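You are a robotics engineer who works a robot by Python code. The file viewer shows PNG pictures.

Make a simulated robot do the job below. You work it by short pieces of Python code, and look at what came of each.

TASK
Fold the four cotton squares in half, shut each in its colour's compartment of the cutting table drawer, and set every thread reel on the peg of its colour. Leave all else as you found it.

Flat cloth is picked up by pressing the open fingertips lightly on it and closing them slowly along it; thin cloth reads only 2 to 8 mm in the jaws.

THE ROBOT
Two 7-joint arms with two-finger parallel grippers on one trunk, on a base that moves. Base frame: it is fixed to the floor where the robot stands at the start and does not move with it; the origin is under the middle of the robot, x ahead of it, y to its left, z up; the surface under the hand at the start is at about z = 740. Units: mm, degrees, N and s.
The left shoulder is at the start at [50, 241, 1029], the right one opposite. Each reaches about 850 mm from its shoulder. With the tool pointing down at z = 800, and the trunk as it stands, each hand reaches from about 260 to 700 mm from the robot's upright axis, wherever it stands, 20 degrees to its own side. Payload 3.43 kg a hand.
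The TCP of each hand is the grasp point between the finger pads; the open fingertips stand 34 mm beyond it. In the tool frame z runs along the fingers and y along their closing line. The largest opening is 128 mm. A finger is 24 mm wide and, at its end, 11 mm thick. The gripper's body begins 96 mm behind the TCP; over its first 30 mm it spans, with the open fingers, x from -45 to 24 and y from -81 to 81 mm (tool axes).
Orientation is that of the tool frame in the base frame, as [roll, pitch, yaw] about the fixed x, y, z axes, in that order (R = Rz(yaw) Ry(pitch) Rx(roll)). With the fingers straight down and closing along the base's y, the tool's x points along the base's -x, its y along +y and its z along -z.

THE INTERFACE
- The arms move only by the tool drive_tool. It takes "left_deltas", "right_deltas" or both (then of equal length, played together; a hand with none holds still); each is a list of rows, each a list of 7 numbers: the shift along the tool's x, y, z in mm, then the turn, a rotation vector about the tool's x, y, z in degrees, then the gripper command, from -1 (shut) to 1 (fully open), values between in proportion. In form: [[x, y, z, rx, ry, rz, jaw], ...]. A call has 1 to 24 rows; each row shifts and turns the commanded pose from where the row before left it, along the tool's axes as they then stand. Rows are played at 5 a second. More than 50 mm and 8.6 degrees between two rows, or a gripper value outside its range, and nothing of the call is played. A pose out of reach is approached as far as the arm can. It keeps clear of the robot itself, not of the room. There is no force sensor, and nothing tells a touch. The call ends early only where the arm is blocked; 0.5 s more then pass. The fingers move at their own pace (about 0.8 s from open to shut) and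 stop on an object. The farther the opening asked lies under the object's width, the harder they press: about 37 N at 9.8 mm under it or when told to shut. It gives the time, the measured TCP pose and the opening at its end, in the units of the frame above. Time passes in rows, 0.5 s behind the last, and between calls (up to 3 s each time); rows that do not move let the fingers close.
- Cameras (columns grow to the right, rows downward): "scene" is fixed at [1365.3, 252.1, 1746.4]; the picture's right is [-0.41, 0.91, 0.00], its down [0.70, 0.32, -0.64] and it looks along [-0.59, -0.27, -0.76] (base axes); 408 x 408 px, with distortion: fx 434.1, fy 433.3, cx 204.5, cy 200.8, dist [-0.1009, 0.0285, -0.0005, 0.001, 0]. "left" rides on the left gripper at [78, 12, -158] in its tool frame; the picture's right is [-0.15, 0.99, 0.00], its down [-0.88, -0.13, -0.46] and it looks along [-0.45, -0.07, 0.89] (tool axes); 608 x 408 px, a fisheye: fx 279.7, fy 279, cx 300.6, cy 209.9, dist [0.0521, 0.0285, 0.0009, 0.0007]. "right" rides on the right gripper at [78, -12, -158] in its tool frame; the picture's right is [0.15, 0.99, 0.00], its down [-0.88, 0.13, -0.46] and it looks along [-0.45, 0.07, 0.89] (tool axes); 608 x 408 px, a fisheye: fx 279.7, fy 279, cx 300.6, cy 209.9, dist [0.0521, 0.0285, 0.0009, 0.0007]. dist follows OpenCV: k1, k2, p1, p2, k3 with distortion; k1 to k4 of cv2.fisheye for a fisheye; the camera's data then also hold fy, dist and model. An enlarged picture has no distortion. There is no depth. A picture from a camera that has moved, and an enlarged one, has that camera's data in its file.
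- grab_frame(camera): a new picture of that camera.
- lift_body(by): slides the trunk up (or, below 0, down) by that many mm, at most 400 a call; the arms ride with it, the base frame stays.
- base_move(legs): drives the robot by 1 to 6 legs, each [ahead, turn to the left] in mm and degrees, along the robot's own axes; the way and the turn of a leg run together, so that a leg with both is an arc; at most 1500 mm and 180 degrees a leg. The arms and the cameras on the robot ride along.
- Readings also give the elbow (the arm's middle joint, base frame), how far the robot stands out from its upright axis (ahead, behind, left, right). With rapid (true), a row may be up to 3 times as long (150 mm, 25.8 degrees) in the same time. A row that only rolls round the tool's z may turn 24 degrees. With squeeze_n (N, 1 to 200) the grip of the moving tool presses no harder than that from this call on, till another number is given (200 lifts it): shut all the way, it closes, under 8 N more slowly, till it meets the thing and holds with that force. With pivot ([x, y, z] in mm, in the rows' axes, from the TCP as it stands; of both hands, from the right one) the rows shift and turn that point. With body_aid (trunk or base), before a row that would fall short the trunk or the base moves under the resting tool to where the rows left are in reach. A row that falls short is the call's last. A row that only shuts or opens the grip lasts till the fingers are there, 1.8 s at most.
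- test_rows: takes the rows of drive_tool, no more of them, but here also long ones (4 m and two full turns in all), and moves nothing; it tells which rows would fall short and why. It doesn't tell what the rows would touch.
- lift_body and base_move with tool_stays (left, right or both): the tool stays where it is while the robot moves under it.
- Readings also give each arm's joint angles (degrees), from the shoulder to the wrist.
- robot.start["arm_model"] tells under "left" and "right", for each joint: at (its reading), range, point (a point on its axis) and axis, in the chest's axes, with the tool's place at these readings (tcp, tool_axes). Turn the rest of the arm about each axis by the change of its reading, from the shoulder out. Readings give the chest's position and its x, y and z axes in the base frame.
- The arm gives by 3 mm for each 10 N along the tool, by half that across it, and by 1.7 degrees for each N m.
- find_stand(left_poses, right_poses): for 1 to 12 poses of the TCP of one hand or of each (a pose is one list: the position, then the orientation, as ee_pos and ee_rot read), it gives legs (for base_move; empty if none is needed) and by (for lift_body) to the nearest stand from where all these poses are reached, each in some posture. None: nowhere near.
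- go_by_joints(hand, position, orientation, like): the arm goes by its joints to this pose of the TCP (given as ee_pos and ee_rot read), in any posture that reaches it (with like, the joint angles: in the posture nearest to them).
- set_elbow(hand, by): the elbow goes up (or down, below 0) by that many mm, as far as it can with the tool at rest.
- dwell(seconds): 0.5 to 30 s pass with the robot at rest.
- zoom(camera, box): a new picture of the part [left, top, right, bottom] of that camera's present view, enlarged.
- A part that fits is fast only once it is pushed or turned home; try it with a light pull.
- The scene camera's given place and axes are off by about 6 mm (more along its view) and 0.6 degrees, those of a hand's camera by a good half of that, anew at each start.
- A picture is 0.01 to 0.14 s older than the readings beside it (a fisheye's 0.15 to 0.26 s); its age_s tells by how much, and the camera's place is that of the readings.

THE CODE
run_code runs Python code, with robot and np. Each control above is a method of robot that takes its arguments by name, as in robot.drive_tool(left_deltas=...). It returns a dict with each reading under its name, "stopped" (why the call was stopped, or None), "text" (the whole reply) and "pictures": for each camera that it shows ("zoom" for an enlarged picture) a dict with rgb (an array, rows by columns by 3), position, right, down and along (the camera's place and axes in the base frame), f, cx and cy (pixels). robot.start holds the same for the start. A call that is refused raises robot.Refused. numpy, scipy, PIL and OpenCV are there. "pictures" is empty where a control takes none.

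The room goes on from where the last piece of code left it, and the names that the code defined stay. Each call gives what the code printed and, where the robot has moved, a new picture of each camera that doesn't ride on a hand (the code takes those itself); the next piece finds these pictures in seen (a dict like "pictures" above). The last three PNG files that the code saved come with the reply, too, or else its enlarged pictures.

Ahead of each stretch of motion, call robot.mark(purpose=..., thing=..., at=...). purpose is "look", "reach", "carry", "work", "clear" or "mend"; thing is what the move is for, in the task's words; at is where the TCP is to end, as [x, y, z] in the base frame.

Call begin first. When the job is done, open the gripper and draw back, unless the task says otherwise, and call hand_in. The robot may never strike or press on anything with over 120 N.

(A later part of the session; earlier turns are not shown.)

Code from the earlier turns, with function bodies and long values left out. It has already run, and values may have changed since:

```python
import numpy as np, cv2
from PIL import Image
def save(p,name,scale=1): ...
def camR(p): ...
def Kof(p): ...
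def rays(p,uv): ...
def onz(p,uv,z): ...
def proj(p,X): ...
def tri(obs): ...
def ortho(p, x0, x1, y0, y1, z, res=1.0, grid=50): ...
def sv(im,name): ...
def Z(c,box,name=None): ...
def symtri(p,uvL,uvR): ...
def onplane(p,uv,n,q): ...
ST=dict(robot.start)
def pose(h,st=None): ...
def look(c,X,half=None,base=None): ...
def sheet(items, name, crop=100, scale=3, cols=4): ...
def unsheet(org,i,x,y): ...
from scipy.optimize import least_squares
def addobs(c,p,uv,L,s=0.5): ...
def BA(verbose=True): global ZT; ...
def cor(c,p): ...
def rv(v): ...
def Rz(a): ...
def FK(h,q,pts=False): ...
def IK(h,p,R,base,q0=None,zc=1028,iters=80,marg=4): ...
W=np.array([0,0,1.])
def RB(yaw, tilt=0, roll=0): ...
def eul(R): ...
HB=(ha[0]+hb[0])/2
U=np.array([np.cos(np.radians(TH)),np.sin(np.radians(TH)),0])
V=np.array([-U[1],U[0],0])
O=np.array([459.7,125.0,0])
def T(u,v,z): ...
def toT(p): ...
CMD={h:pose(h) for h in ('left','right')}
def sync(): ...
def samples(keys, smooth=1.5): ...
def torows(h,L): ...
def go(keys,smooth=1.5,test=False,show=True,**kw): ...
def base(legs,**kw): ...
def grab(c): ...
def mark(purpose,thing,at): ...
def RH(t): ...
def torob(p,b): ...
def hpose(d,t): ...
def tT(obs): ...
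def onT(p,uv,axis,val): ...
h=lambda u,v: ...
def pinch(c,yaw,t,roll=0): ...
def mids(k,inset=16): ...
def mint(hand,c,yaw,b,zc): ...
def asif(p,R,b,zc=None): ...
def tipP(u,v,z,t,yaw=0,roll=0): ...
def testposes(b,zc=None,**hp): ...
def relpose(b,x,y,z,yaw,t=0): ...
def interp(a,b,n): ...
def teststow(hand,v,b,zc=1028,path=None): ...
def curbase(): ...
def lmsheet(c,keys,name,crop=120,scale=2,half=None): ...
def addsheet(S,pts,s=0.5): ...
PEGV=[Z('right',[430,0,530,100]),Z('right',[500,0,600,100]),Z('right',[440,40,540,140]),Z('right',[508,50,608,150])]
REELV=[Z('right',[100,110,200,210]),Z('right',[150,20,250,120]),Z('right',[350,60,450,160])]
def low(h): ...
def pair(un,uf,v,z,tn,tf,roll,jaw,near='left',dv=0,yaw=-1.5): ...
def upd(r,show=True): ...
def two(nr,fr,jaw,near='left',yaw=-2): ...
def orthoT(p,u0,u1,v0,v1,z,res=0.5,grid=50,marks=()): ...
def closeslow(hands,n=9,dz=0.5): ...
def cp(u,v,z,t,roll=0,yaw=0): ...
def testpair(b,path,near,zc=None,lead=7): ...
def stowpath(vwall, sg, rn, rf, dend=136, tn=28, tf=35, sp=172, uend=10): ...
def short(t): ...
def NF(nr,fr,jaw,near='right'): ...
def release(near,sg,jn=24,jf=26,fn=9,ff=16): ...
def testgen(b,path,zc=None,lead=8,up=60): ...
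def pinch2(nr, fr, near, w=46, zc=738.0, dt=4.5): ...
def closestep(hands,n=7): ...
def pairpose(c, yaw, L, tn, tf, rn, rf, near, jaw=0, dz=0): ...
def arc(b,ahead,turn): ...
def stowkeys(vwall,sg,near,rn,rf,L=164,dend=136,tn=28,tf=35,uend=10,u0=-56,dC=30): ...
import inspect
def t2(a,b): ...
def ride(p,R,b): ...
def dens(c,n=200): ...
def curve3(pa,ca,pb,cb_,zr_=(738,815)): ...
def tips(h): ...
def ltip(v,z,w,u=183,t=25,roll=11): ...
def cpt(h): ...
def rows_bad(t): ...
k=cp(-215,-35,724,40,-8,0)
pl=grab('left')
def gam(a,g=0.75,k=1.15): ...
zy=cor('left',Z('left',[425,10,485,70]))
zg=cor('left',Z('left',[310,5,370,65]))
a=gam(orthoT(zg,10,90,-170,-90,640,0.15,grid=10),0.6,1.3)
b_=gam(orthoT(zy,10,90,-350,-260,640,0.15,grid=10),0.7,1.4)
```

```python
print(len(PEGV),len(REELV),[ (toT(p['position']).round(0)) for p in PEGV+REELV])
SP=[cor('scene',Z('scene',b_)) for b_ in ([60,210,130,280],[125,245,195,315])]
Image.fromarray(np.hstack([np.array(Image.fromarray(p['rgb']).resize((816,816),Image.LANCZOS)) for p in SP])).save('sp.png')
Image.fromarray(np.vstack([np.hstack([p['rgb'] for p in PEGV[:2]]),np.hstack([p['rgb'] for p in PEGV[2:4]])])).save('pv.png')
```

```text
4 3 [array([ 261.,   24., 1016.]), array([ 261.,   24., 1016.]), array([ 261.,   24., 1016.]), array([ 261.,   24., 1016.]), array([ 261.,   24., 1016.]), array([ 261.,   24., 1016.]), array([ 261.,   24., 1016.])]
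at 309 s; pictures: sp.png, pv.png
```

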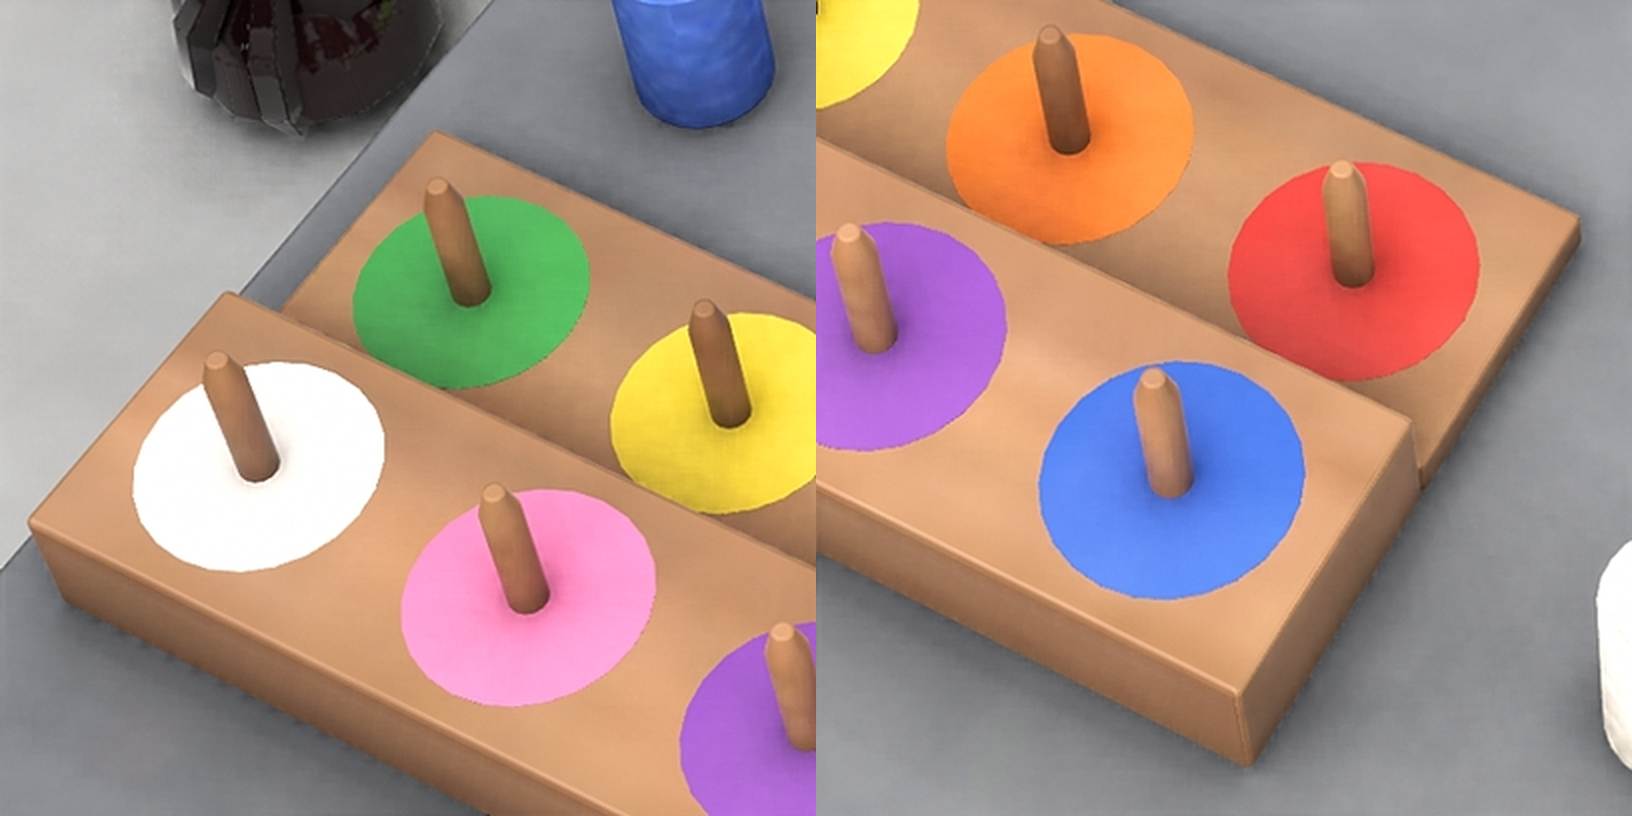

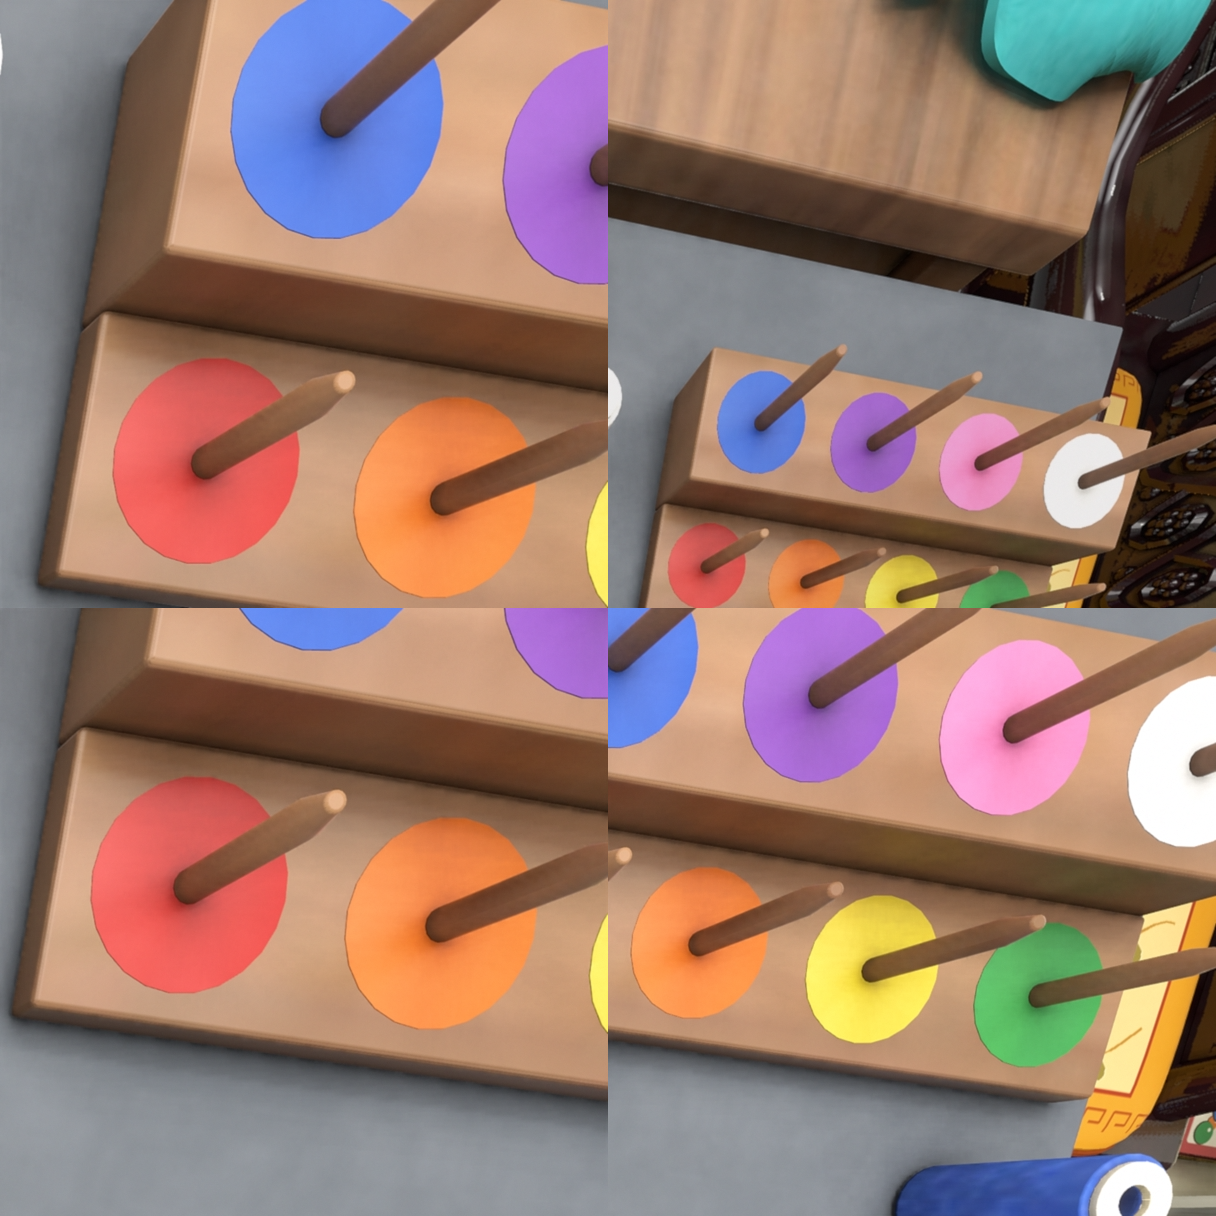

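```python
PV=[cor('right',p) for p in PEGV]
def sp(i,x,y): return (SP[i],np.array([(x-816*i+.5)/2-.5,(y+.5)/2-.5]))
def pv(i,x,y): return (PV[i],np.array([x-608*(i%2),y-608*(i//2)],float))
obs={'red':([sp(1,1342,168),pv(0,345,381),pv(2,336,801)],[sp(1,1354,271),pv(0,205,462),pv(2,188,886)]),
'orange':([sp(1,1049,34),pv(3,836,889),pv(1,882,552)],[sp(1,1070,138),pv(0,444,498),pv(2,440,924),pv(3,699,943)]),
'yellow':([sp(0,704,308),pv(3,1039,921),pv(1,994,570)],[sp(0,731,413),pv(3,872,970)]),
'green':([sp(0,438,186),pv(1,1101,586)],[sp(0,472,291),pv(3,1038,995)]),
'blue':([sp(1,1154,377),pv(1,842,349)],[sp(1,1172,480),pv(0,336,119),pv(1,761,423)]),
'purple':([sp(1,848,232),pv(1,978,377)],[sp(1,878,336),pv(3,820,693),pv(1,873,443)]),
'pink':([sp(0,494,492),pv(1,1106,402)],[sp(0,529,598),pv(3,1014,729),pv(1,980,463)]),
'white':([sp(0,218,360)],[sp(0,259,466),pv(1,1083,481),pv(3,1199,764)])}
PEG0={}
for c,(a,b_) in obs.items():
    B_,e2=tri(b_);A_,e1=tri(a) if len(a)>1 else (onz(a[0][0],[a[0][1]],PEG0['pink'][0][2])[0],np.zeros(1))
    PEG0[c]=(A_,B_);print(c,'tip',A_.round(1),e1.round(1),'foot',B_.round(1),e2.round(1))
ps=grab('scene')
R0={'pink':(745,268),'orange':(818,215),'green':(790,22),'blue':(757,-295),'white':(925,38),'purple':(948,172),'yellow':(1015,115),'red':(1032,190)}
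SR={}
for c,xy in R0.items():
    q=proj(ps,np.array([[*xy,775.]]))[0];SR[c]=cor('scene',Z('scene',[int(q[0]-20),int(q[1]-20),int(q[0]+20),int(q[1]+20)]))
ims=[SR[c]['rgb'] for c in R0]
Image.fromarray(np.vstack([np.hstack(ims[:4]),np.hstack(ims[4:])])).save('sr.png')
```

```text
red tip [854.6 -73.6 793.4] [0.1 0.1 0. ] foot [854.8 -73.4 749.4] [0.2 0.1 0.1]
orange tip [ 849.8 -150.9  793.3] [0.2 0.2 0.1] foot [ 849.9 -150.5  749.6] [0.4 0.2 0.2 0. ]
yellow tip [ 844.9 -227.6  793.4] [0.1 0.2 0.2] foot [ 844.9 -227.8  749.5] [0. 0.]
green tip [ 840.3 -304.1  793.6] [0.4 0.4] foot [ 840.  -304.5  749.7] [0.3 0.3]
blue tip [929.8 -78.2 817.6] [0.1 0.1] foot [929.8 -78.5 773.2] [0.1 0.1 0.1]
purple tip [ 924.8 -155.8  817.2] [0.2 0.2] foot [ 924.8 -155.1  773.7] [0.1 0.  0.1]
pink tip [ 919.9 -232.4  817.5] [0. 0.] foot [ 919.9 -232.5  773.3] [0.1 0.2 0. ]
white tip [ 915.1 -309.1  817.5] [0.] foot [ 915.  -309.6  773.3] [0.1 0.5 0.4]
at 309 s; pictures: sr.png
```

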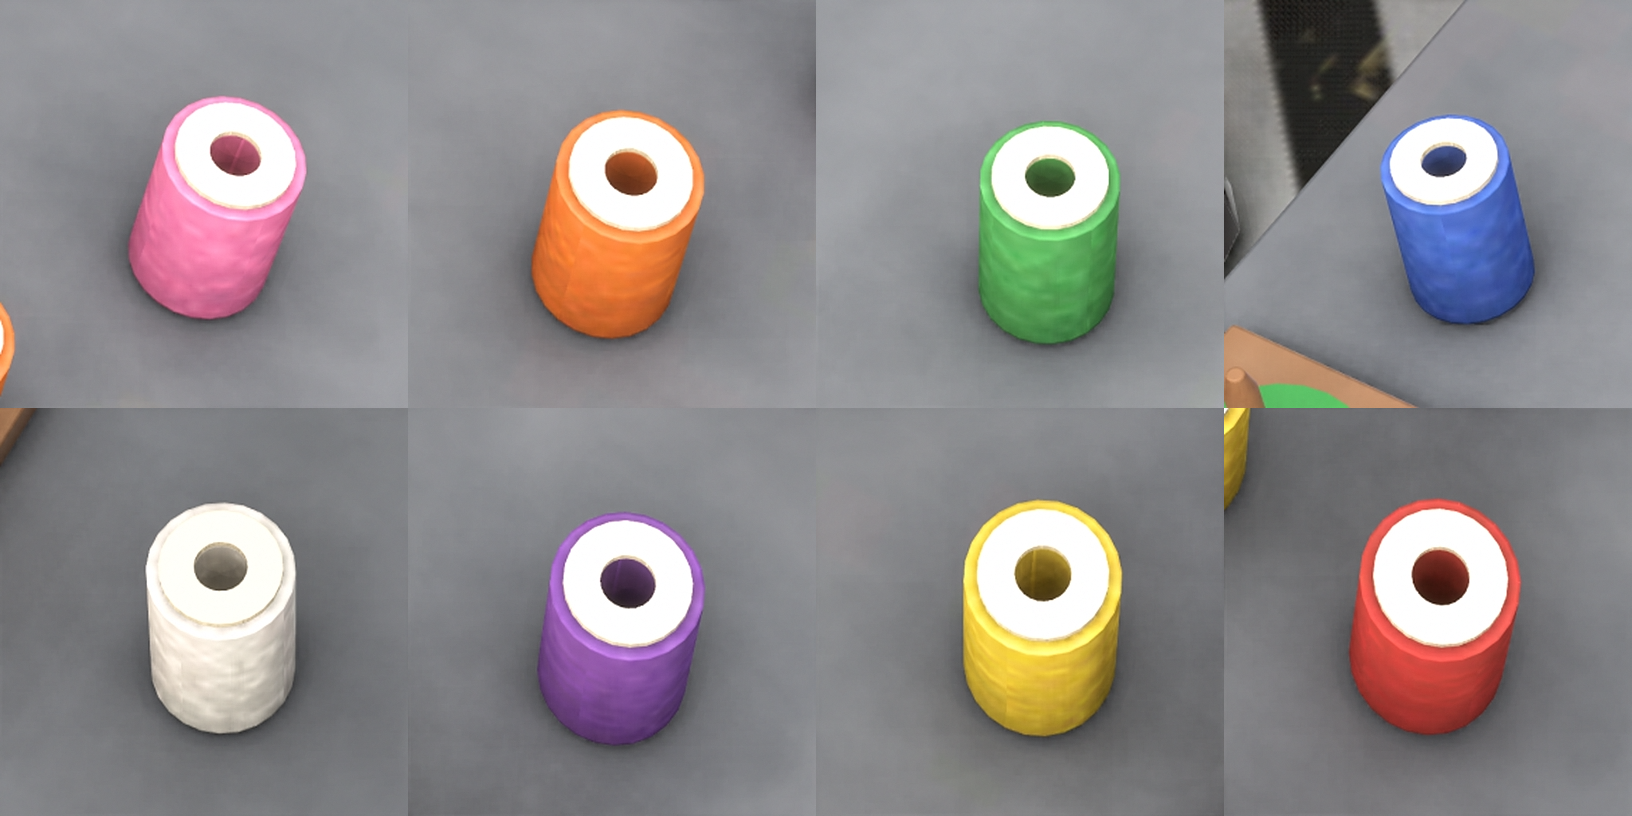

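```python
Image.fromarray(np.hstack([p['rgb'] for p in REELV])).save('rv.png')
HS={'pink':(235,153),'orange':(223,172),'green':(234,177),'blue':(220,159),'white':(220,158),'purple':(220,174),'yellow':(227,165),'red':(217,168)}
X,e=tri([(SR['blue'],HS['blue']),pv(3,1134,1200)]);print(X,e)
```

```text
[ 752.2 -292.5  792.7] [0.5 0.5]
at 309 s; pictures: rv.png
```

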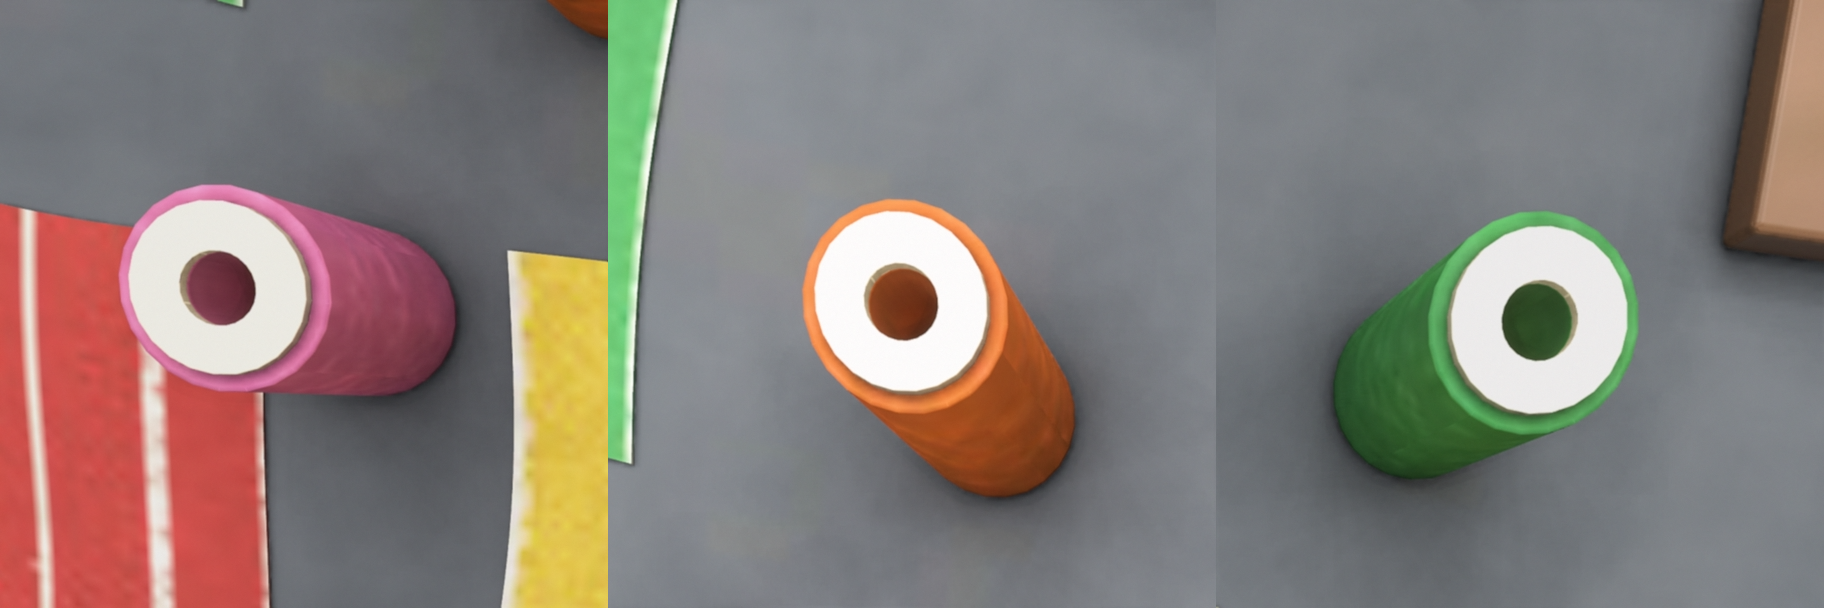

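```python
RV=[cor('right',p) for p in REELV]
for c,p,uv in [('pink',RV[0],(217.5,287.5)),('orange',RV[1],(901-608,301.5)),('green',RV[2],(1540-1216,320.5))]:
    X,e=tri([(SR[c],HS[c]),(p,uv)]);print(c,X.round(1),e.round(1))
ZT=793.0
REEL={c:onz(SR[c],[HS[c]],ZT)[0] for c in HS}
for c in REEL: print(c,REEL[c].round(1))
d=lambda p,a,b_,z:np.linalg.norm(np.diff(onz(p,[a,b_],z),axis=0))
print('hole',d(RV[2],(1502-1216,320),(1578-1216,320),ZT),'label',d(RV[2],(1451-1216,320),(1628-1216,320),ZT),'body',d(RV[2],(1429-1216,322),(1638-1216,322),ZT-2),'peg',d(PV[2],(255,826),(268,855),772), d(SP[1],((1331-816)/2,125),((1372-816)/2,124),758))
PEG={c:np.array([*((PEG0[c][0][:2]+PEG0[c][1][:2])/2),773.4 if PEG0[c][1][2]>760 else 749.5]) for c in PEG0}
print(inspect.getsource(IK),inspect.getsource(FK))
```

```text
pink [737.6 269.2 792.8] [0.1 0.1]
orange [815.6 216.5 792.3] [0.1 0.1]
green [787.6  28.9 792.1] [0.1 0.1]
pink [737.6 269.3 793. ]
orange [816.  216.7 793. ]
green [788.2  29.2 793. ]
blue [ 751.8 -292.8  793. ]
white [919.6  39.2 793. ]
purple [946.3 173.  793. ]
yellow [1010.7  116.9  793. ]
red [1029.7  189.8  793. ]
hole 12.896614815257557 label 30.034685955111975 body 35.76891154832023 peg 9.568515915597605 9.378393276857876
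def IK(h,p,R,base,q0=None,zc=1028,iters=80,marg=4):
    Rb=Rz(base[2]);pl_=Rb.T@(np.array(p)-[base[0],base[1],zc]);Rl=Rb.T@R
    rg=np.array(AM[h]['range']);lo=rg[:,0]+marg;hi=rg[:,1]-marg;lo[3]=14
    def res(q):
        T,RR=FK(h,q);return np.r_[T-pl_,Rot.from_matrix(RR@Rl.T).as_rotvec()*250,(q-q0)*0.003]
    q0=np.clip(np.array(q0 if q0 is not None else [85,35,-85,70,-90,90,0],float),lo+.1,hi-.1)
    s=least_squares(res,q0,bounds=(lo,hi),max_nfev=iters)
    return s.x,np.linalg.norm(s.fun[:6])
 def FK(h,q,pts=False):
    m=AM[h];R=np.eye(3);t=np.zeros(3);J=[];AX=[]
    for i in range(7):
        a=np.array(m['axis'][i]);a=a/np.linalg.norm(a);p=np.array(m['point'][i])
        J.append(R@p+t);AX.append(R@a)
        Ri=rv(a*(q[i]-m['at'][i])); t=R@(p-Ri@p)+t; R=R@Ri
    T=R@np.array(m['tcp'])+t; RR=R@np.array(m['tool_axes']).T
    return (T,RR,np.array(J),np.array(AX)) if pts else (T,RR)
at 309 s; pictures: none, as the robot has not moved
```

```python
ZT=792.4;ZB=738.7
REEL={c:np.array([*onz(SR[c],[HS[c]],ZT)[0][:2],ZB]) for c in HS}
GD,GH=12,32
def GR(foot,yaw,t,dz=0):
    R=RB(yaw,t);return np.array(foot,float)+W*(GH+dz)-R[:,2]*GD,R
def shoulder(h,b): return np.array(b[:2])+(Rz(b[2])@[50,241 if h=='left' else -241,0])[:2]
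def radial(h,b,p): d=np.array(p[:2])-shoulder(h,b);return np.degrees(np.arctan2(d[1],d[0]))
def ev(h,b,foot,t,dzs,dy=0):
    out=[]
    for dz in dzs:
        q,e=IK(h,*GR(foot,radial(h,b,foot)+dy,t,dz),b,q0=[90,25,-90,60,-95,60,90],zc=1031);out.append((q,e))
    return max(o[1] for o in out),min(o[0][3] for o in out),min(o[0][1] for o in out)
cb,cz=curbase()
for ah,tu in [(370,0),(380,-6),(385,3)]:
    b=arc(cb,ah,tu);print('base',b.round(0))
    for t in (45,52):
        for h,cs in (('right',['blue','green','white','pink']),('left',['pink','orange','purple','yellow','red'])):
            print(' ',t,h,' | '.join('%s r %.0f/%.0f/%.0f p %.0f/%.0f/%.0f'%(c,*ev(h,b,REEL[c],t,[0]),*ev(h,b,PEG[c],t,[0])) for c in cs))
```

```text
base [227.  39. -13.]
  45 right blue r 0/112/50 p 0/60/5 | green r 0/93/8 p 0/90/38 | white r 0/48/-9 p 0/67/27 | pink r 15/71/-19 p 0/68/21
  45 left pink r 1/140/81 p 0/34/-10 | orange r 0/124/68 p 0/80/13 | purple r 0/92/49 p 0/59/6 | yellow r 0/69/34 p 0/64/0 | red r 0/66/39 p 0/92/24
  52 right blue r 0/115/50 p 0/67/8 | green r 0/97/11 p 0/95/41 | white r 0/56/-6 p 0/74/29 | pink r 2/72/-19 p 0/74/22
  52 left pink r 18/140/81 p 0/46/-5 | orange r 1/127/69 p 0/85/14 | purple r 0/96/51 p 0/66/9 | yellow r 0/75/36 p 0/70/3 | red r 0/72/42 p 0/96/26
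base [232.  17. -19.]
  45 right blue r 0/108/39 p 0/48/-8 | green r 0/86/-2 p 0/85/28 | white r 11/40/-19 p 0/60/16 | pink r 59/75/-19 p 0/60/10
  45 left pink r 23/140/92 p 0/58/8 | orange r 0/130/80 p 0/93/25 | purple r 0/100/61 p 0/74/20 | yellow r 0/80/48 p 0/79/13 | red r 0/77/52 p 0/103/37
  52 right blue r 0/111/41 p 0/57/-4 | green r 0/90/1 p 0/90/29 | white r 0/43/-19 p 0/67/18 | pink r 45/75/-19 p 0/67/12
  52 left pink r 36/140/92 p 0/65/10 | orange r 6/132/81 p 0/97/26 | purple r 0/104/63 p 0/80/21 | yellow r 0/85/50 p 0/84/14 | red r 0/82/54 p 0/107/39
base [244.  45. -10.]
  45 right blue r 0/119/57 p 0/71/13 | green r 0/101/14 p 0/98/46 | white r 0/62/-1 p 0/77/36 | pink r 0/75/-19 p 0/78/29
  45 left pink r 6/140/75 p 0/31/-15 | orange r 0/125/64 p 0/79/8 | purple r 0/93/46 p 0/57/2 | yellow r 0/70/31 p 0/62/-4 | red r 0/68/36 p 0/92/20
  52 right blue r 0/122/59 p 0/77/15 | green r 0/105/17 p 0/102/48 | white r 0/68/2 p 0/83/37 | pink r 0/80/-16 p 0/84/31
  52 left pink r 21/140/77 p 0/44/-9 | orange r 2/127/65 p 0/84/9 | purple r 0/97/46 p 0/65/5 | yellow r 0/75/32 p 0/69/-2 | red r 0/73/38 p 0/96/21
at 309 s; pictures: none, as the robot has not moved
```

```python
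GH=35
cb,cz=curbase();BS=arc(cb,378,3.5);print(BS)
def preg(foot,yaw,t,up=50,back=45):
    p,R=GR(foot,yaw,t);return p+W*up-Rz(yaw)@[back,0,0],R
TB=45
rr=asif(*preg(REEL['blue'],-6,TB,up=62),BS);print('right ready now',toT(rr[0]))
print('bar now',onT(pl,np.array([(350,388)])/1.5,2,658.4))
KP=[dict(left=(*cp(-262,-15,716,27,-4),0),right=(CMD['right'][0]*0.6+rr[0]*0.4+W*10,interp(CMD['right'],rr,2)[0][1],40),v=130),
    dict(left=(*cp(-282,3,680,22,0),0),right=(*rr,62),v=150),
    dict(left=(*cp(-280,3,640,22,0),0),v=90)]
KQ=[dict(left=(*cp(-262,3,640,22,0),0),v=40),dict(left=(*cp(-65,3,640,22,0),0),v=90),dict(left=(*cp(-40,3,640,22,0),0),v=30)]
go(KP,test=True);go(KP+KQ,test=True)
```

```text
[237.6  48.3 -10. ]
right ready now [-128.8 -372.3  844.2]
bar now [[-249.2   29.9  658.4]]
14 rows; every row is in reach
31 rows; every row is in reach
at 309 s; pictures: scene
```

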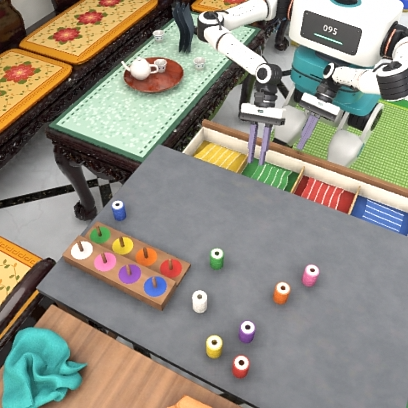

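```python
mark('reach','drawer',KP[-1]['left'][0])
r=go(KP)
if not r['stopped']:
    mark('work','drawer',KQ[-1]['left'][0])
    r=go(KQ)
print(tips('left'))
pl=grab('left');save(pl,'l.png',1.5)
```

```text
t 312.5 stopped None base [-132.0, 125.9, -13.5] chest [-132.4, 125.4, 1035.5]
  left [178.2, 147.6, 674.1] T [-282.4    4.2  674.1] [179.8, -22.1, -3.5] w 0.1 q [92.0, 14.0, -127.0, 135.0, -132.0, 80.0, 142.0]
  right [305.0, -238.1, 842.3] T [-130.7 -372.4  842.3] [179.8, -44.8, -9.5] w 61.3 q [91.0, 67.0, -97.0, 130.0, -135.0, 65.0, 70.0]
  rows 14 err {'left': array([-0.2,  1.2, -1.7]), 'right': array([-1.9, -0. , -1.9])}
t 316.6 stopped None base [-132.0, 125.9, -13.5] chest [-132.6, 125.5, 1035.2]
  left [410.8, 131.5, 672.0] T [-49.2   3.3 672. ] [-180.0, -21.0, -3.9] w 0.1 q [95.0, 24.0, -124.0, 96.0, -113.0, 57.0, 94.0]
  right [305.2, -237.9, 842.7] T [-130.5 -372.2  842.7] [179.8, -44.8, -9.5] w 61.3 q [92.0, 67.0, -98.0, 130.0, -135.0, 65.0, 70.0]
  rows 19 err {'left': array([-7.1,  0.8, -3.8])}
[[-47.8   3.3 636.1]
 [-26.3   3.3 644.4]
 [-47.8   3.2 636.1]
 [-26.3   3.2 644.4]]
at 317 s; pictures: scene, l.png
```

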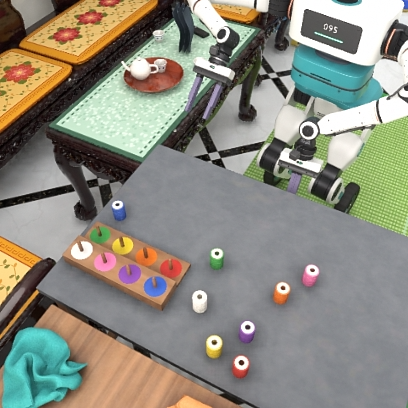

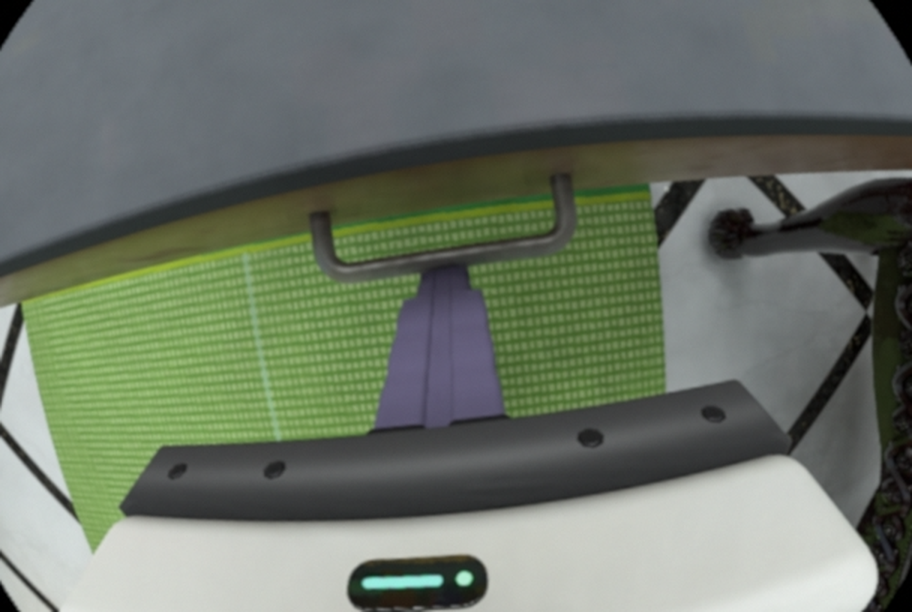

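```python
zl=cor('left',Z('left',[190,70,400,280]));save(zl,'zl.png',1.5)
pl=grab('left');print(ST['time_s'],tips('left'),np.array(ST['left_ee_pos'])-CMD['left'][0])
Image.fromarray(orthoT(zl,-60,30,-80,80,658.4,0.2,grid=10)).save('o.png')
print(toT(HB))
```

```text
316.6 [[-47.8   3.3 636.1]
 [-26.3   3.3 644.4]
 [-47.8   3.2 636.1]
 [-26.3   3.2 644.4]] [-7.1  0.8 -3.8]
[-20.2   2.2 658.4]
at 317 s; pictures: zl.png, o.png
```

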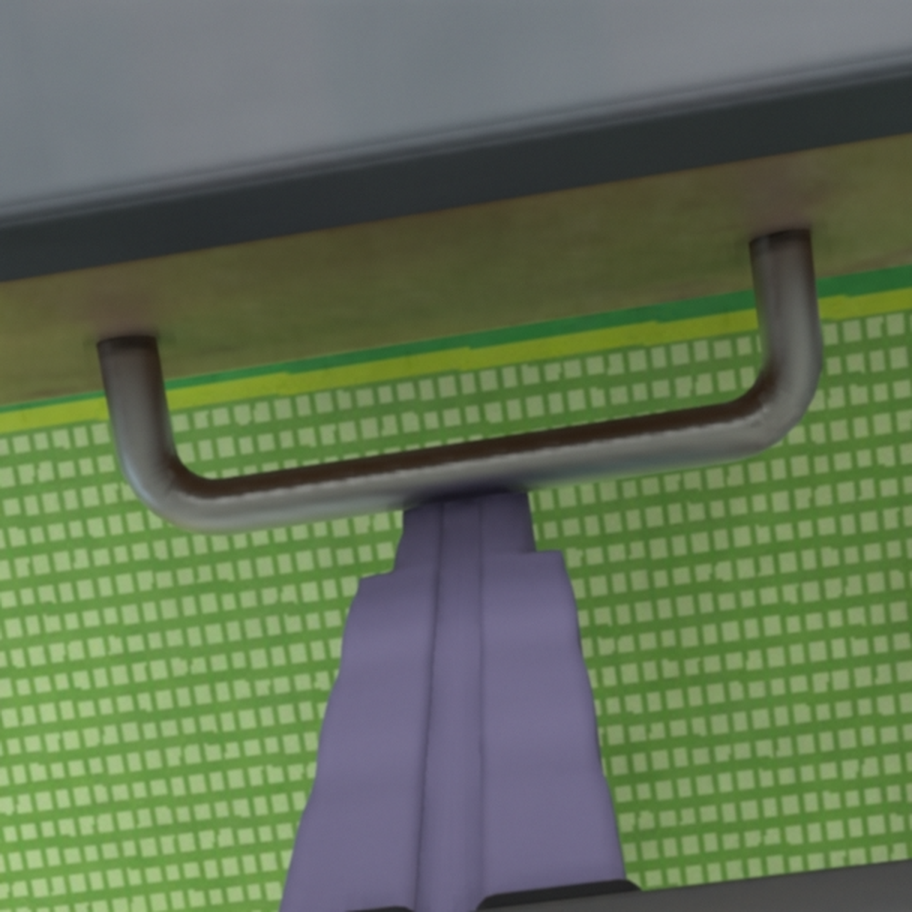

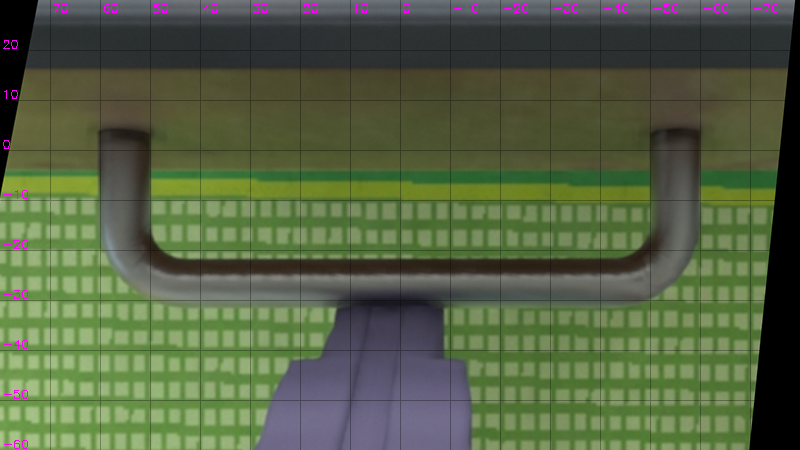

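```python
SPIC=robot.start['pictures'];print(SPIC.keys())
ims=[]
for c in('left','right'):
    q=cor(c,SPIC[c]);print(c,toT(q['position']))
    ims.append(gam(orthoT(q,-60,30,-80,80,658.4,0.2,grid=10),0.6,1.2))
Image.fromarray(np.vstack(ims)).save('o.png')
Image.fromarray(np.vstack([SPIC['left']['rgb'],SPIC['right']['rgb']])).save('st.png')
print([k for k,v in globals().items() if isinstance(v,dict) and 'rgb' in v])
```

```text
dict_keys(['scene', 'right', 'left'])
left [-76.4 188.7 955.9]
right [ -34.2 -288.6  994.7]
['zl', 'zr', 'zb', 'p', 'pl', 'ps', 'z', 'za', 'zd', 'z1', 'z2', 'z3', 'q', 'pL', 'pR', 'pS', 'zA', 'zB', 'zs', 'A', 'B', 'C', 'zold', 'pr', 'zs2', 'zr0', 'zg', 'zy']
at 317 s; pictures: o.png, st.png
```

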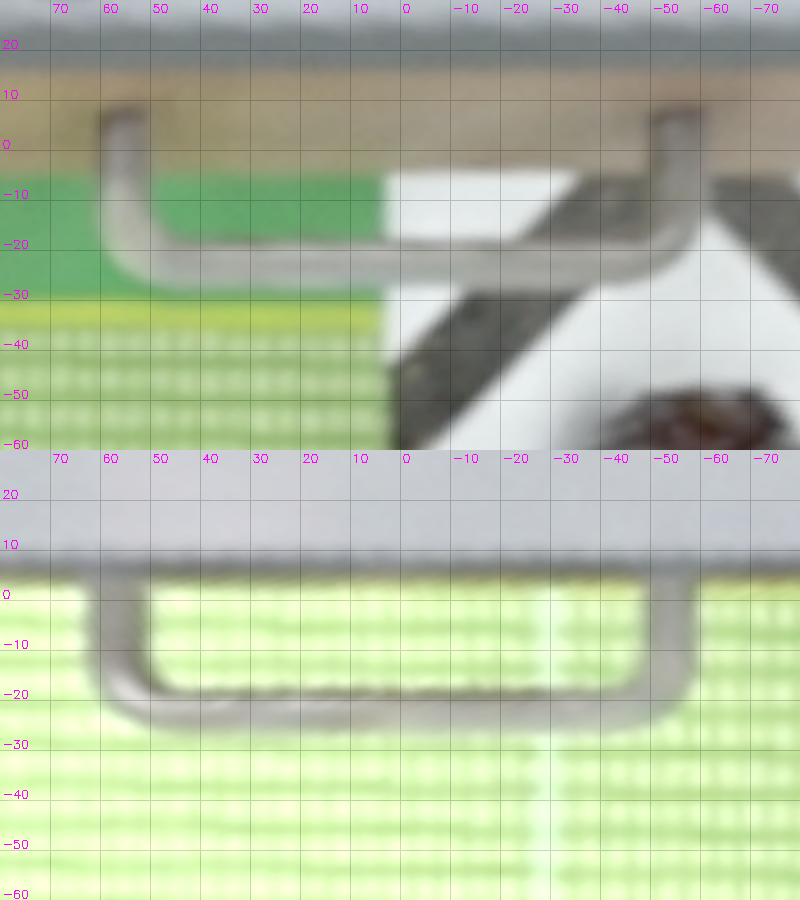

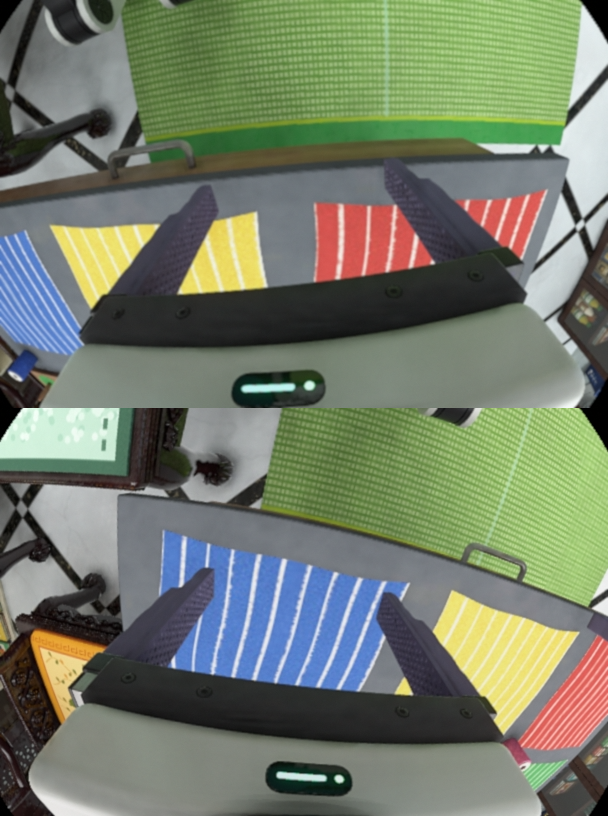

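```python
q=cor('left',SPIC['left']);print(toT(zl['position']),toT(q['position']))
def vert(p,u,v0,v1,z0,z1,res=0.25):
    zz,vv=np.meshgrid(np.arange(z1,z0,-res),np.arange(v1,v0,-res),indexing='ij')
    pts=O+u*U+vv.reshape(-1,1)*V+zz.reshape(-1,1)*W;uv=proj(p,pts).astype(np.float32)
    return cv2.remap(p['rgb'],uv[:,0].reshape(zz.shape),uv[:,1].reshape(zz.shape),cv2.INTER_CUBIC)
def prof(p,z,v0,v1,us):
    out=[]
    for u in us:
        uv=proj(p,np.array([T(u,v,z) for v in np.linspace(v0,v1,30)])).astype(np.float32)
        out.append(cv2.remap(p['rgb'],uv[None,:,0],uv[None,:,1],cv2.INTER_LINEAR)[0].mean(0))
    return np.array(out)
us=np.arange(-6,6.1,1)
for nm,p in(('now',zl),('start L',q),('start R',cor('right',SPIC['right']))):
    for z in(738.7,715):
        print(nm,z,prof(p,z,-25,25,us)[:,[0,2]].round(0).T.tolist())
```

```text
[-33.3 -10.7 843. ] [-76.4 188.7 955.9]
now 738.7 [[77.0, 44.0, 43.0, 44.0, 44.0, 44.0, 64.0, 87.0, 98.0, 116.0, 118.0, 119.0, 118.0], [47.0, 45.0, 49.0, 49.0, 49.0, 50.0, 72.0, 96.0, 109.0, 128.0, 130.0, 130.0, 130.0]]
now 715 [[79.0, 79.0, 78.0, 77.0, 76.0, 75.0, 76.0, 65.0, 43.0, 44.0, 44.0, 44.0, 44.0], [48.0, 48.0, 48.0, 47.0, 46.0, 46.0, 46.0, 44.0, 48.0, 49.0, 49.0, 49.0, 50.0]]
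start L 738.7 [[55.0, 56.0, 58.0, 67.0, 81.0, 97.0, 109.0, 117.0, 120.0, 120.0, 120.0, 119.0, 119.0], [60.0, 62.0, 65.0, 75.0, 90.0, 107.0, 120.0, 128.0, 131.0, 132.0, 131.0, 131.0, 131.0]]
start L 715 [[82.0, 84.0, 84.0, 80.0, 73.0, 64.0, 57.0, 55.0, 54.0, 55.0, 58.0, 66.0, 79.0], [58.0, 58.0, 59.0, 59.0, 58.0, 57.0, 57.0, 59.0, 60.0, 61.0, 65.0, 74.0, 88.0]]
start R 738.7 [[122.0, 87.0, 69.0, 68.0, 81.0, 100.0, 115.0, 124.0, 128.0, 128.0, 127.0, 127.0, 127.0], [92.0, 66.0, 58.0, 66.0, 85.0, 107.0, 123.0, 133.0, 137.0, 137.0, 136.0, 136.0, 136.0]]
start R 715 [[157.0, 151.0, 128.0, 100.0, 78.0, 67.0, 68.0, 81.0, 99.0, 114.0, 125.0, 130.0, 131.0], [124.0, 118.0, 99.0, 76.0, 62.0, 60.0, 68.0, 85.0, 106.0, 122.0, 133.0, 138.0, 139.0]]
at 317 s; pictures: none, as the robot has not moved
```

```python
def gapnow():
    z_=cor('left',Z('left',[190,70,400,280]));us=np.arange(-8,8.1,0.25)
    g=prof(z_,738.7,-25,25,us).mean(1);e=us[np.argmax(g>(g[:8].min()+g[-8:].mean())/2) if g[0]<80 else 0]
    gg=g[8:];e=us[8:][np.argmax(gg>(gg.min()+gg[-8:].mean())/2)]
    us2=np.arange(-40,-10,0.25);h=prof(z_,658.4,-35,-20,us2);gr=h[:,1]-h[:,2];m=us2[gr<gr.max()*0.45]
    return z_,e,(m.min()+m.max())/2,m.max()-m.min()
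print(gapnow()[1:])
r=go([dict(left=(*cp(-36.5,3,640,22,0),0),v=8)])
zl,*g=gapnow();print(g,tips('left')[0])
```

```text
(np.float64(1.0), np.float64(-26.375), np.float64(9.25))
t 317.6 stopped None base [-132.0, 125.9, -13.5] chest [-132.7, 125.4, 1035.3]
  left [414.6, 132.1, 672.7] T [-45.5   4.1 672.7] [-180.0, -21.0, -3.9] w 0.1 q [95.0, 24.0, -124.0, 96.0, -113.0, 57.0, 93.0]
  right [305.2, -238.0, 842.8] T [-130.5 -372.3  842.8] [179.8, -44.8, -9.5] w 61.3 q [92.0, 67.0, -98.0, 130.0, -135.0, 65.0, 70.0]
  rows 4 err {'left': array([-6.8,  1.6, -3.1])}
[np.float64(-1.75), np.float64(-24.5), np.float64(9.0)] [-44.    4.2 636.8]
at 318 s; pictures: scene, 694_zoom.png, 696_zoom.png
```

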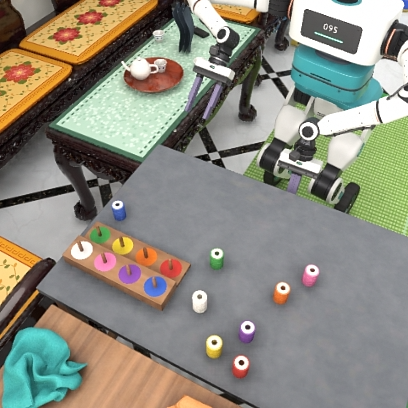

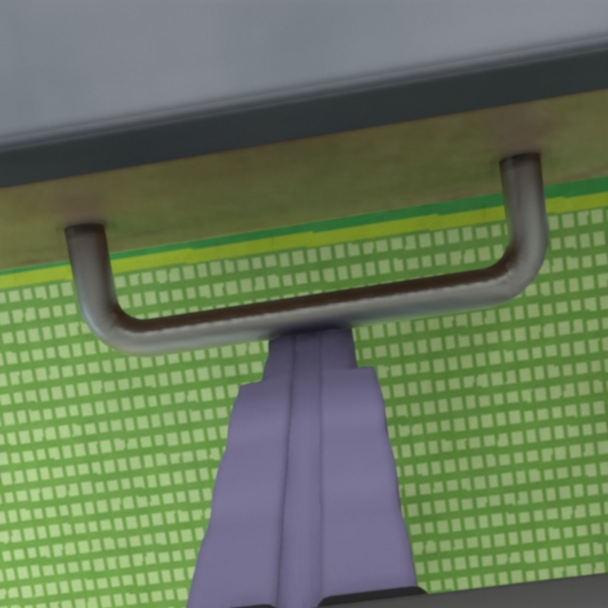

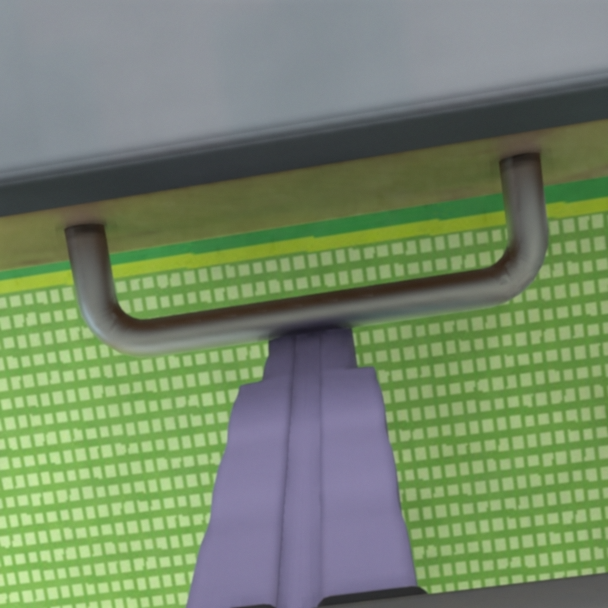

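```python
r=go([dict(left=(*cp(-32.5,3,640,22,0),0),v=8)])
zl,*g=gapnow();print(g,g[1]-g[0],tips('left')[0])
```

```text
t 318.6 stopped None base [-132.0, 125.9, -13.5] chest [-132.9, 125.4, 1035.2]
  left [416.0, 131.8, 672.3] T [-44.1   3.9 672.3] [180.0, -20.8, -3.7] w 0.1 q [95.0, 24.0, -124.0, 95.0, -112.0, 56.0, 92.0]
  right [305.0, -238.0, 842.8] T [-130.7 -372.3  842.8] [179.8, -44.8, -9.5] w 61.3 q [92.0, 67.0, -98.0, 130.0, -135.0, 65.0, 70.0]
  rows 4 err {'left': array([-9.4,  1.6, -3.5])}
[np.float64(-2.25), np.float64(-22.25), np.float64(9.0)] -20.0 [-42.7   4.  636.4]
at 319 s; pictures: scene, 699_zoom.png
```

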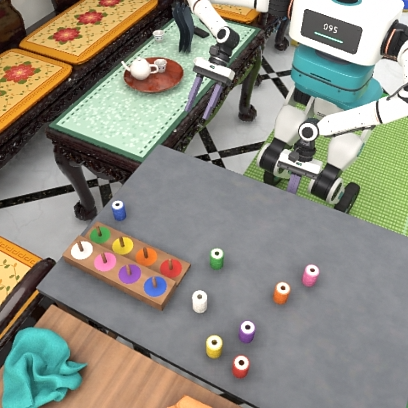

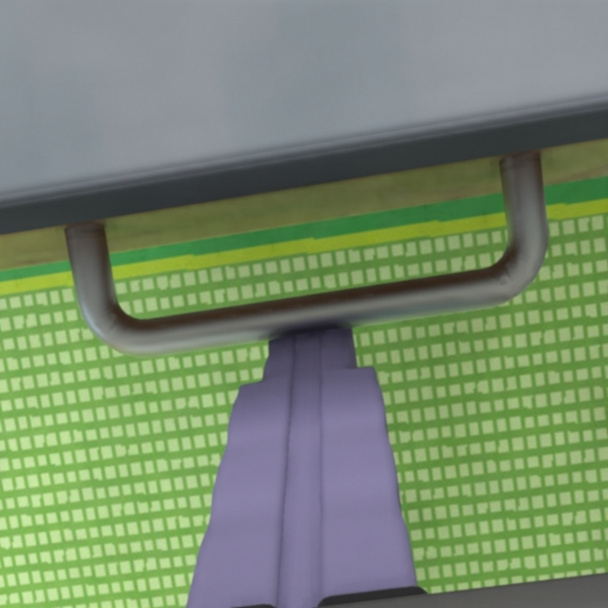

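```python
cb,cz=curbase();BS=arc(cb,378,3.5)
LR=(np.array([680,450,875.]),RB(-25,35))
lr=asif(*LR,BS);print(lr[0])
K=[dict(left=(*cp(-68,8,645,22,0),0),v=90),dict(left=(*cp(-90,110,760,25,0,-5),20),v=200),dict(left=(*lr,62),v=240)]
t=go(K,test=True)
if 'every row' in t['text']:
    mark('clear','drawer',lr[0])
    r=go(K)
    mark('reach','blue thread reel',preg(REEL['blue'],-6,TB,up=62)[0])
    r=base([[378,3.5]])
    pr=grab('right');save(pr,'r.png',1.5)
```

```text
[333.7 499.2 875. ]
14 rows; every row is in reach
t 321.9 stopped None base [-131.9, 125.9, -13.5] chest [-131.8, 125.0, 1033.2]
  left [333.0, 500.6, 875.9] T [-150.9  366.5  875.9] [179.8, -34.9, -28.3] w 62.0 q [130.0, 117.0, -109.0, 123.0, -91.0, 79.0, -7.0]
  right [305.4, -238.1, 842.4] T [-130.3 -372.4  842.4] [179.8, -44.8, -9.5] w 61.3 q [92.0, 67.0, -98.0, 130.0, -135.0, 65.0, 70.0]
  rows 14 err {'left': array([-0.7,  1.4,  0.9])}
t 324.4 stopped None base [240.7, 50.2, -10.0] chest [239.8, 48.1, 1033.2]
  left [682.0, 450.0, 874.1] T [200.6 338.8 874.1] [179.9, -34.8, -24.9] w 62.0 q [130.0, 117.0, -109.0, 123.0, -91.0, 79.0, -6.0]
  right [697.9, -288.9, 842.1] T [ 264.7 -397.5  842.1] [179.9, -44.8, -6.2] w 61.3 q [92.0, 67.0, -98.0, 130.0, -135.0, 65.0, 70.0]
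at 324 s; pictures: scene, r.png
```

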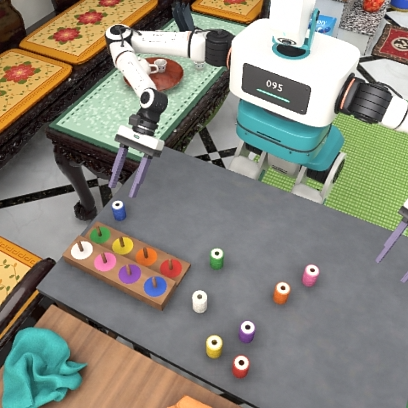

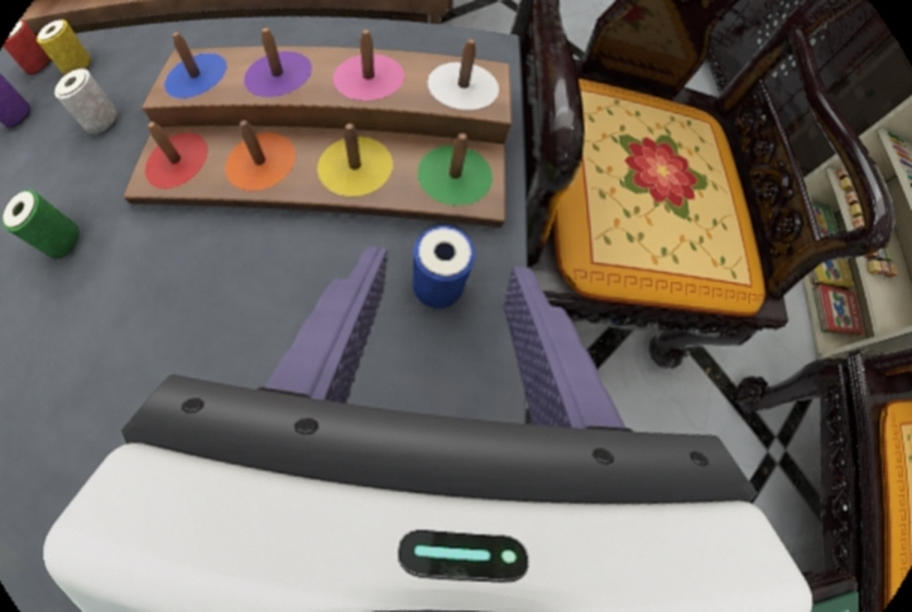

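```python
def zoomat(cam,X,half):
    p=grab(cam);q=proj(p,np.array([X]))[0];H,Wd=p['rgb'].shape[:2]
    e=proj(p,np.array([np.array(X)+np.array(p['right'])*half]))[0];h=max(14,np.linalg.norm(e-q))
    box=[max(0,q[0]-h),max(0,q[1]-h),min(Wd,q[0]+h),min(H,q[1]+h)]
    return cor(cam,Z(cam,[int(round(x)) for x in box]))
def circfit(p,C,R0,span=5,sign=0,n=120,chroma=False):
    # radial edge search round the expected circle, in the level plane through C
    C=np.array(C,float);im=cv2.GaussianBlur(p['rgb'].astype(np.float32),(0,0),1.2)
    if chroma: im=im/(im.sum(2,keepdims=True)+30)*600
    R=R0
    for it,sp_ in enumerate((span,2.0,1.2)):
        a=np.linspace(0,2*np.pi,n,endpoint=False);rs=R+np.arange(-sp_,sp_+.01,0.1)
        X=C[None,None]+np.stack([np.cos(a),np.sin(a),0*a],1)[:,None]*rs[None,:,None]
        uv=proj(p,X.reshape(-1,3)).astype(np.float32).reshape(n,len(rs),2)
        S=cv2.remap(im,uv[...,0],uv[...,1],cv2.INTER_LINEAR,borderMode=cv2.BORDER_REPLICATE)
        if sign: g=sign*np.gradient(S.min(2),axis=1)
        else: g=np.linalg.norm(np.gradient(S,axis=1),axis=2)
        i=g.argmax(1);ok=(g.max(1)>0.35*np.median(g.max(1)))&(i>0)&(i<len(rs)-1)
        Pt=X[np.arange(n),i][ok,:2]
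        s=least_squares(lambda x:np.r_[np.linalg.norm(Pt-x[:2],axis=1)-x[2],(x[2]-R0)*0.5],[*C[:2],R],loss='cauchy',f_scale=0.25)
        C[:2]=s.x[:2];R=s.x[2]
    return C,R,int((np.abs(s.fun[:-1])<0.4).sum())
def draw(p,C,R,im=None,col=(255,0,255)):
    im=np.ascontiguousarray(p['rgb'].copy()) if im is None else im
    a=np.linspace(0,2*np.pi,36);uv=proj(p,np.array(C)[None]+np.stack([np.cos(a),np.sin(a),0*a],1)*R)
    for x,y in uv: cv2.circle(im,(int(round(x)),int(round(y))),1,col,-1)
    return im
def seereel(cam,X):
    z_=zoomat(cam,X,30);C,R,n=circfit(z_,X,14.9,3.5,sign=-1);return C,R,n,draw(z_,C,R)
def seepeg(cam,c):
    z_=zoomat(cam,PEG[c],42);C,R,n=circfit(z_,PEG[c]+W*0.3,28,4,chroma=True);return C,R,n,draw(z_,PEG[c]+W*44,2.5,draw(z_,C,R))
ims=[]
X=REEL['blue']*[1,1,0]+W*ZT;C,R,n,im=seereel('right',X);print('blue reel',(C-X).round(1),round(R,2),n);ims.append(im)
for c in PEG:
    C,R,n,im=seepeg('right',c);print(c,(C-PEG[c]).round(1),round(R,2),n);ims.append(im)
ims=[cv2.resize(i,(400,400)) for i in ims]
Image.fromarray(np.vstack([np.hstack(ims[i:i+3]) for i in(0,3,6)])).save('chk.png')
```

```text
blue reel [-1.9 -0.   0. ] 15.01 120
red [-2.2 -1.   0.3] 28.9 113
orange [-2.3 -0.6  0.3] 28.95 113
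yellow [-2.2 -0.5  0.3] 29.06 113
green [-2.4 -0.9  0.3] 28.9 113
blue [-2.  -0.7  0.3] 28.92 113
purple [-1.9 -0.5  0.3] 28.96 114
pink [-1.9 -0.6  0.3] 29.11 113
white [-1.9 -0.9  0.3] 29.19 113
at 324 s; pictures: chk.png
```

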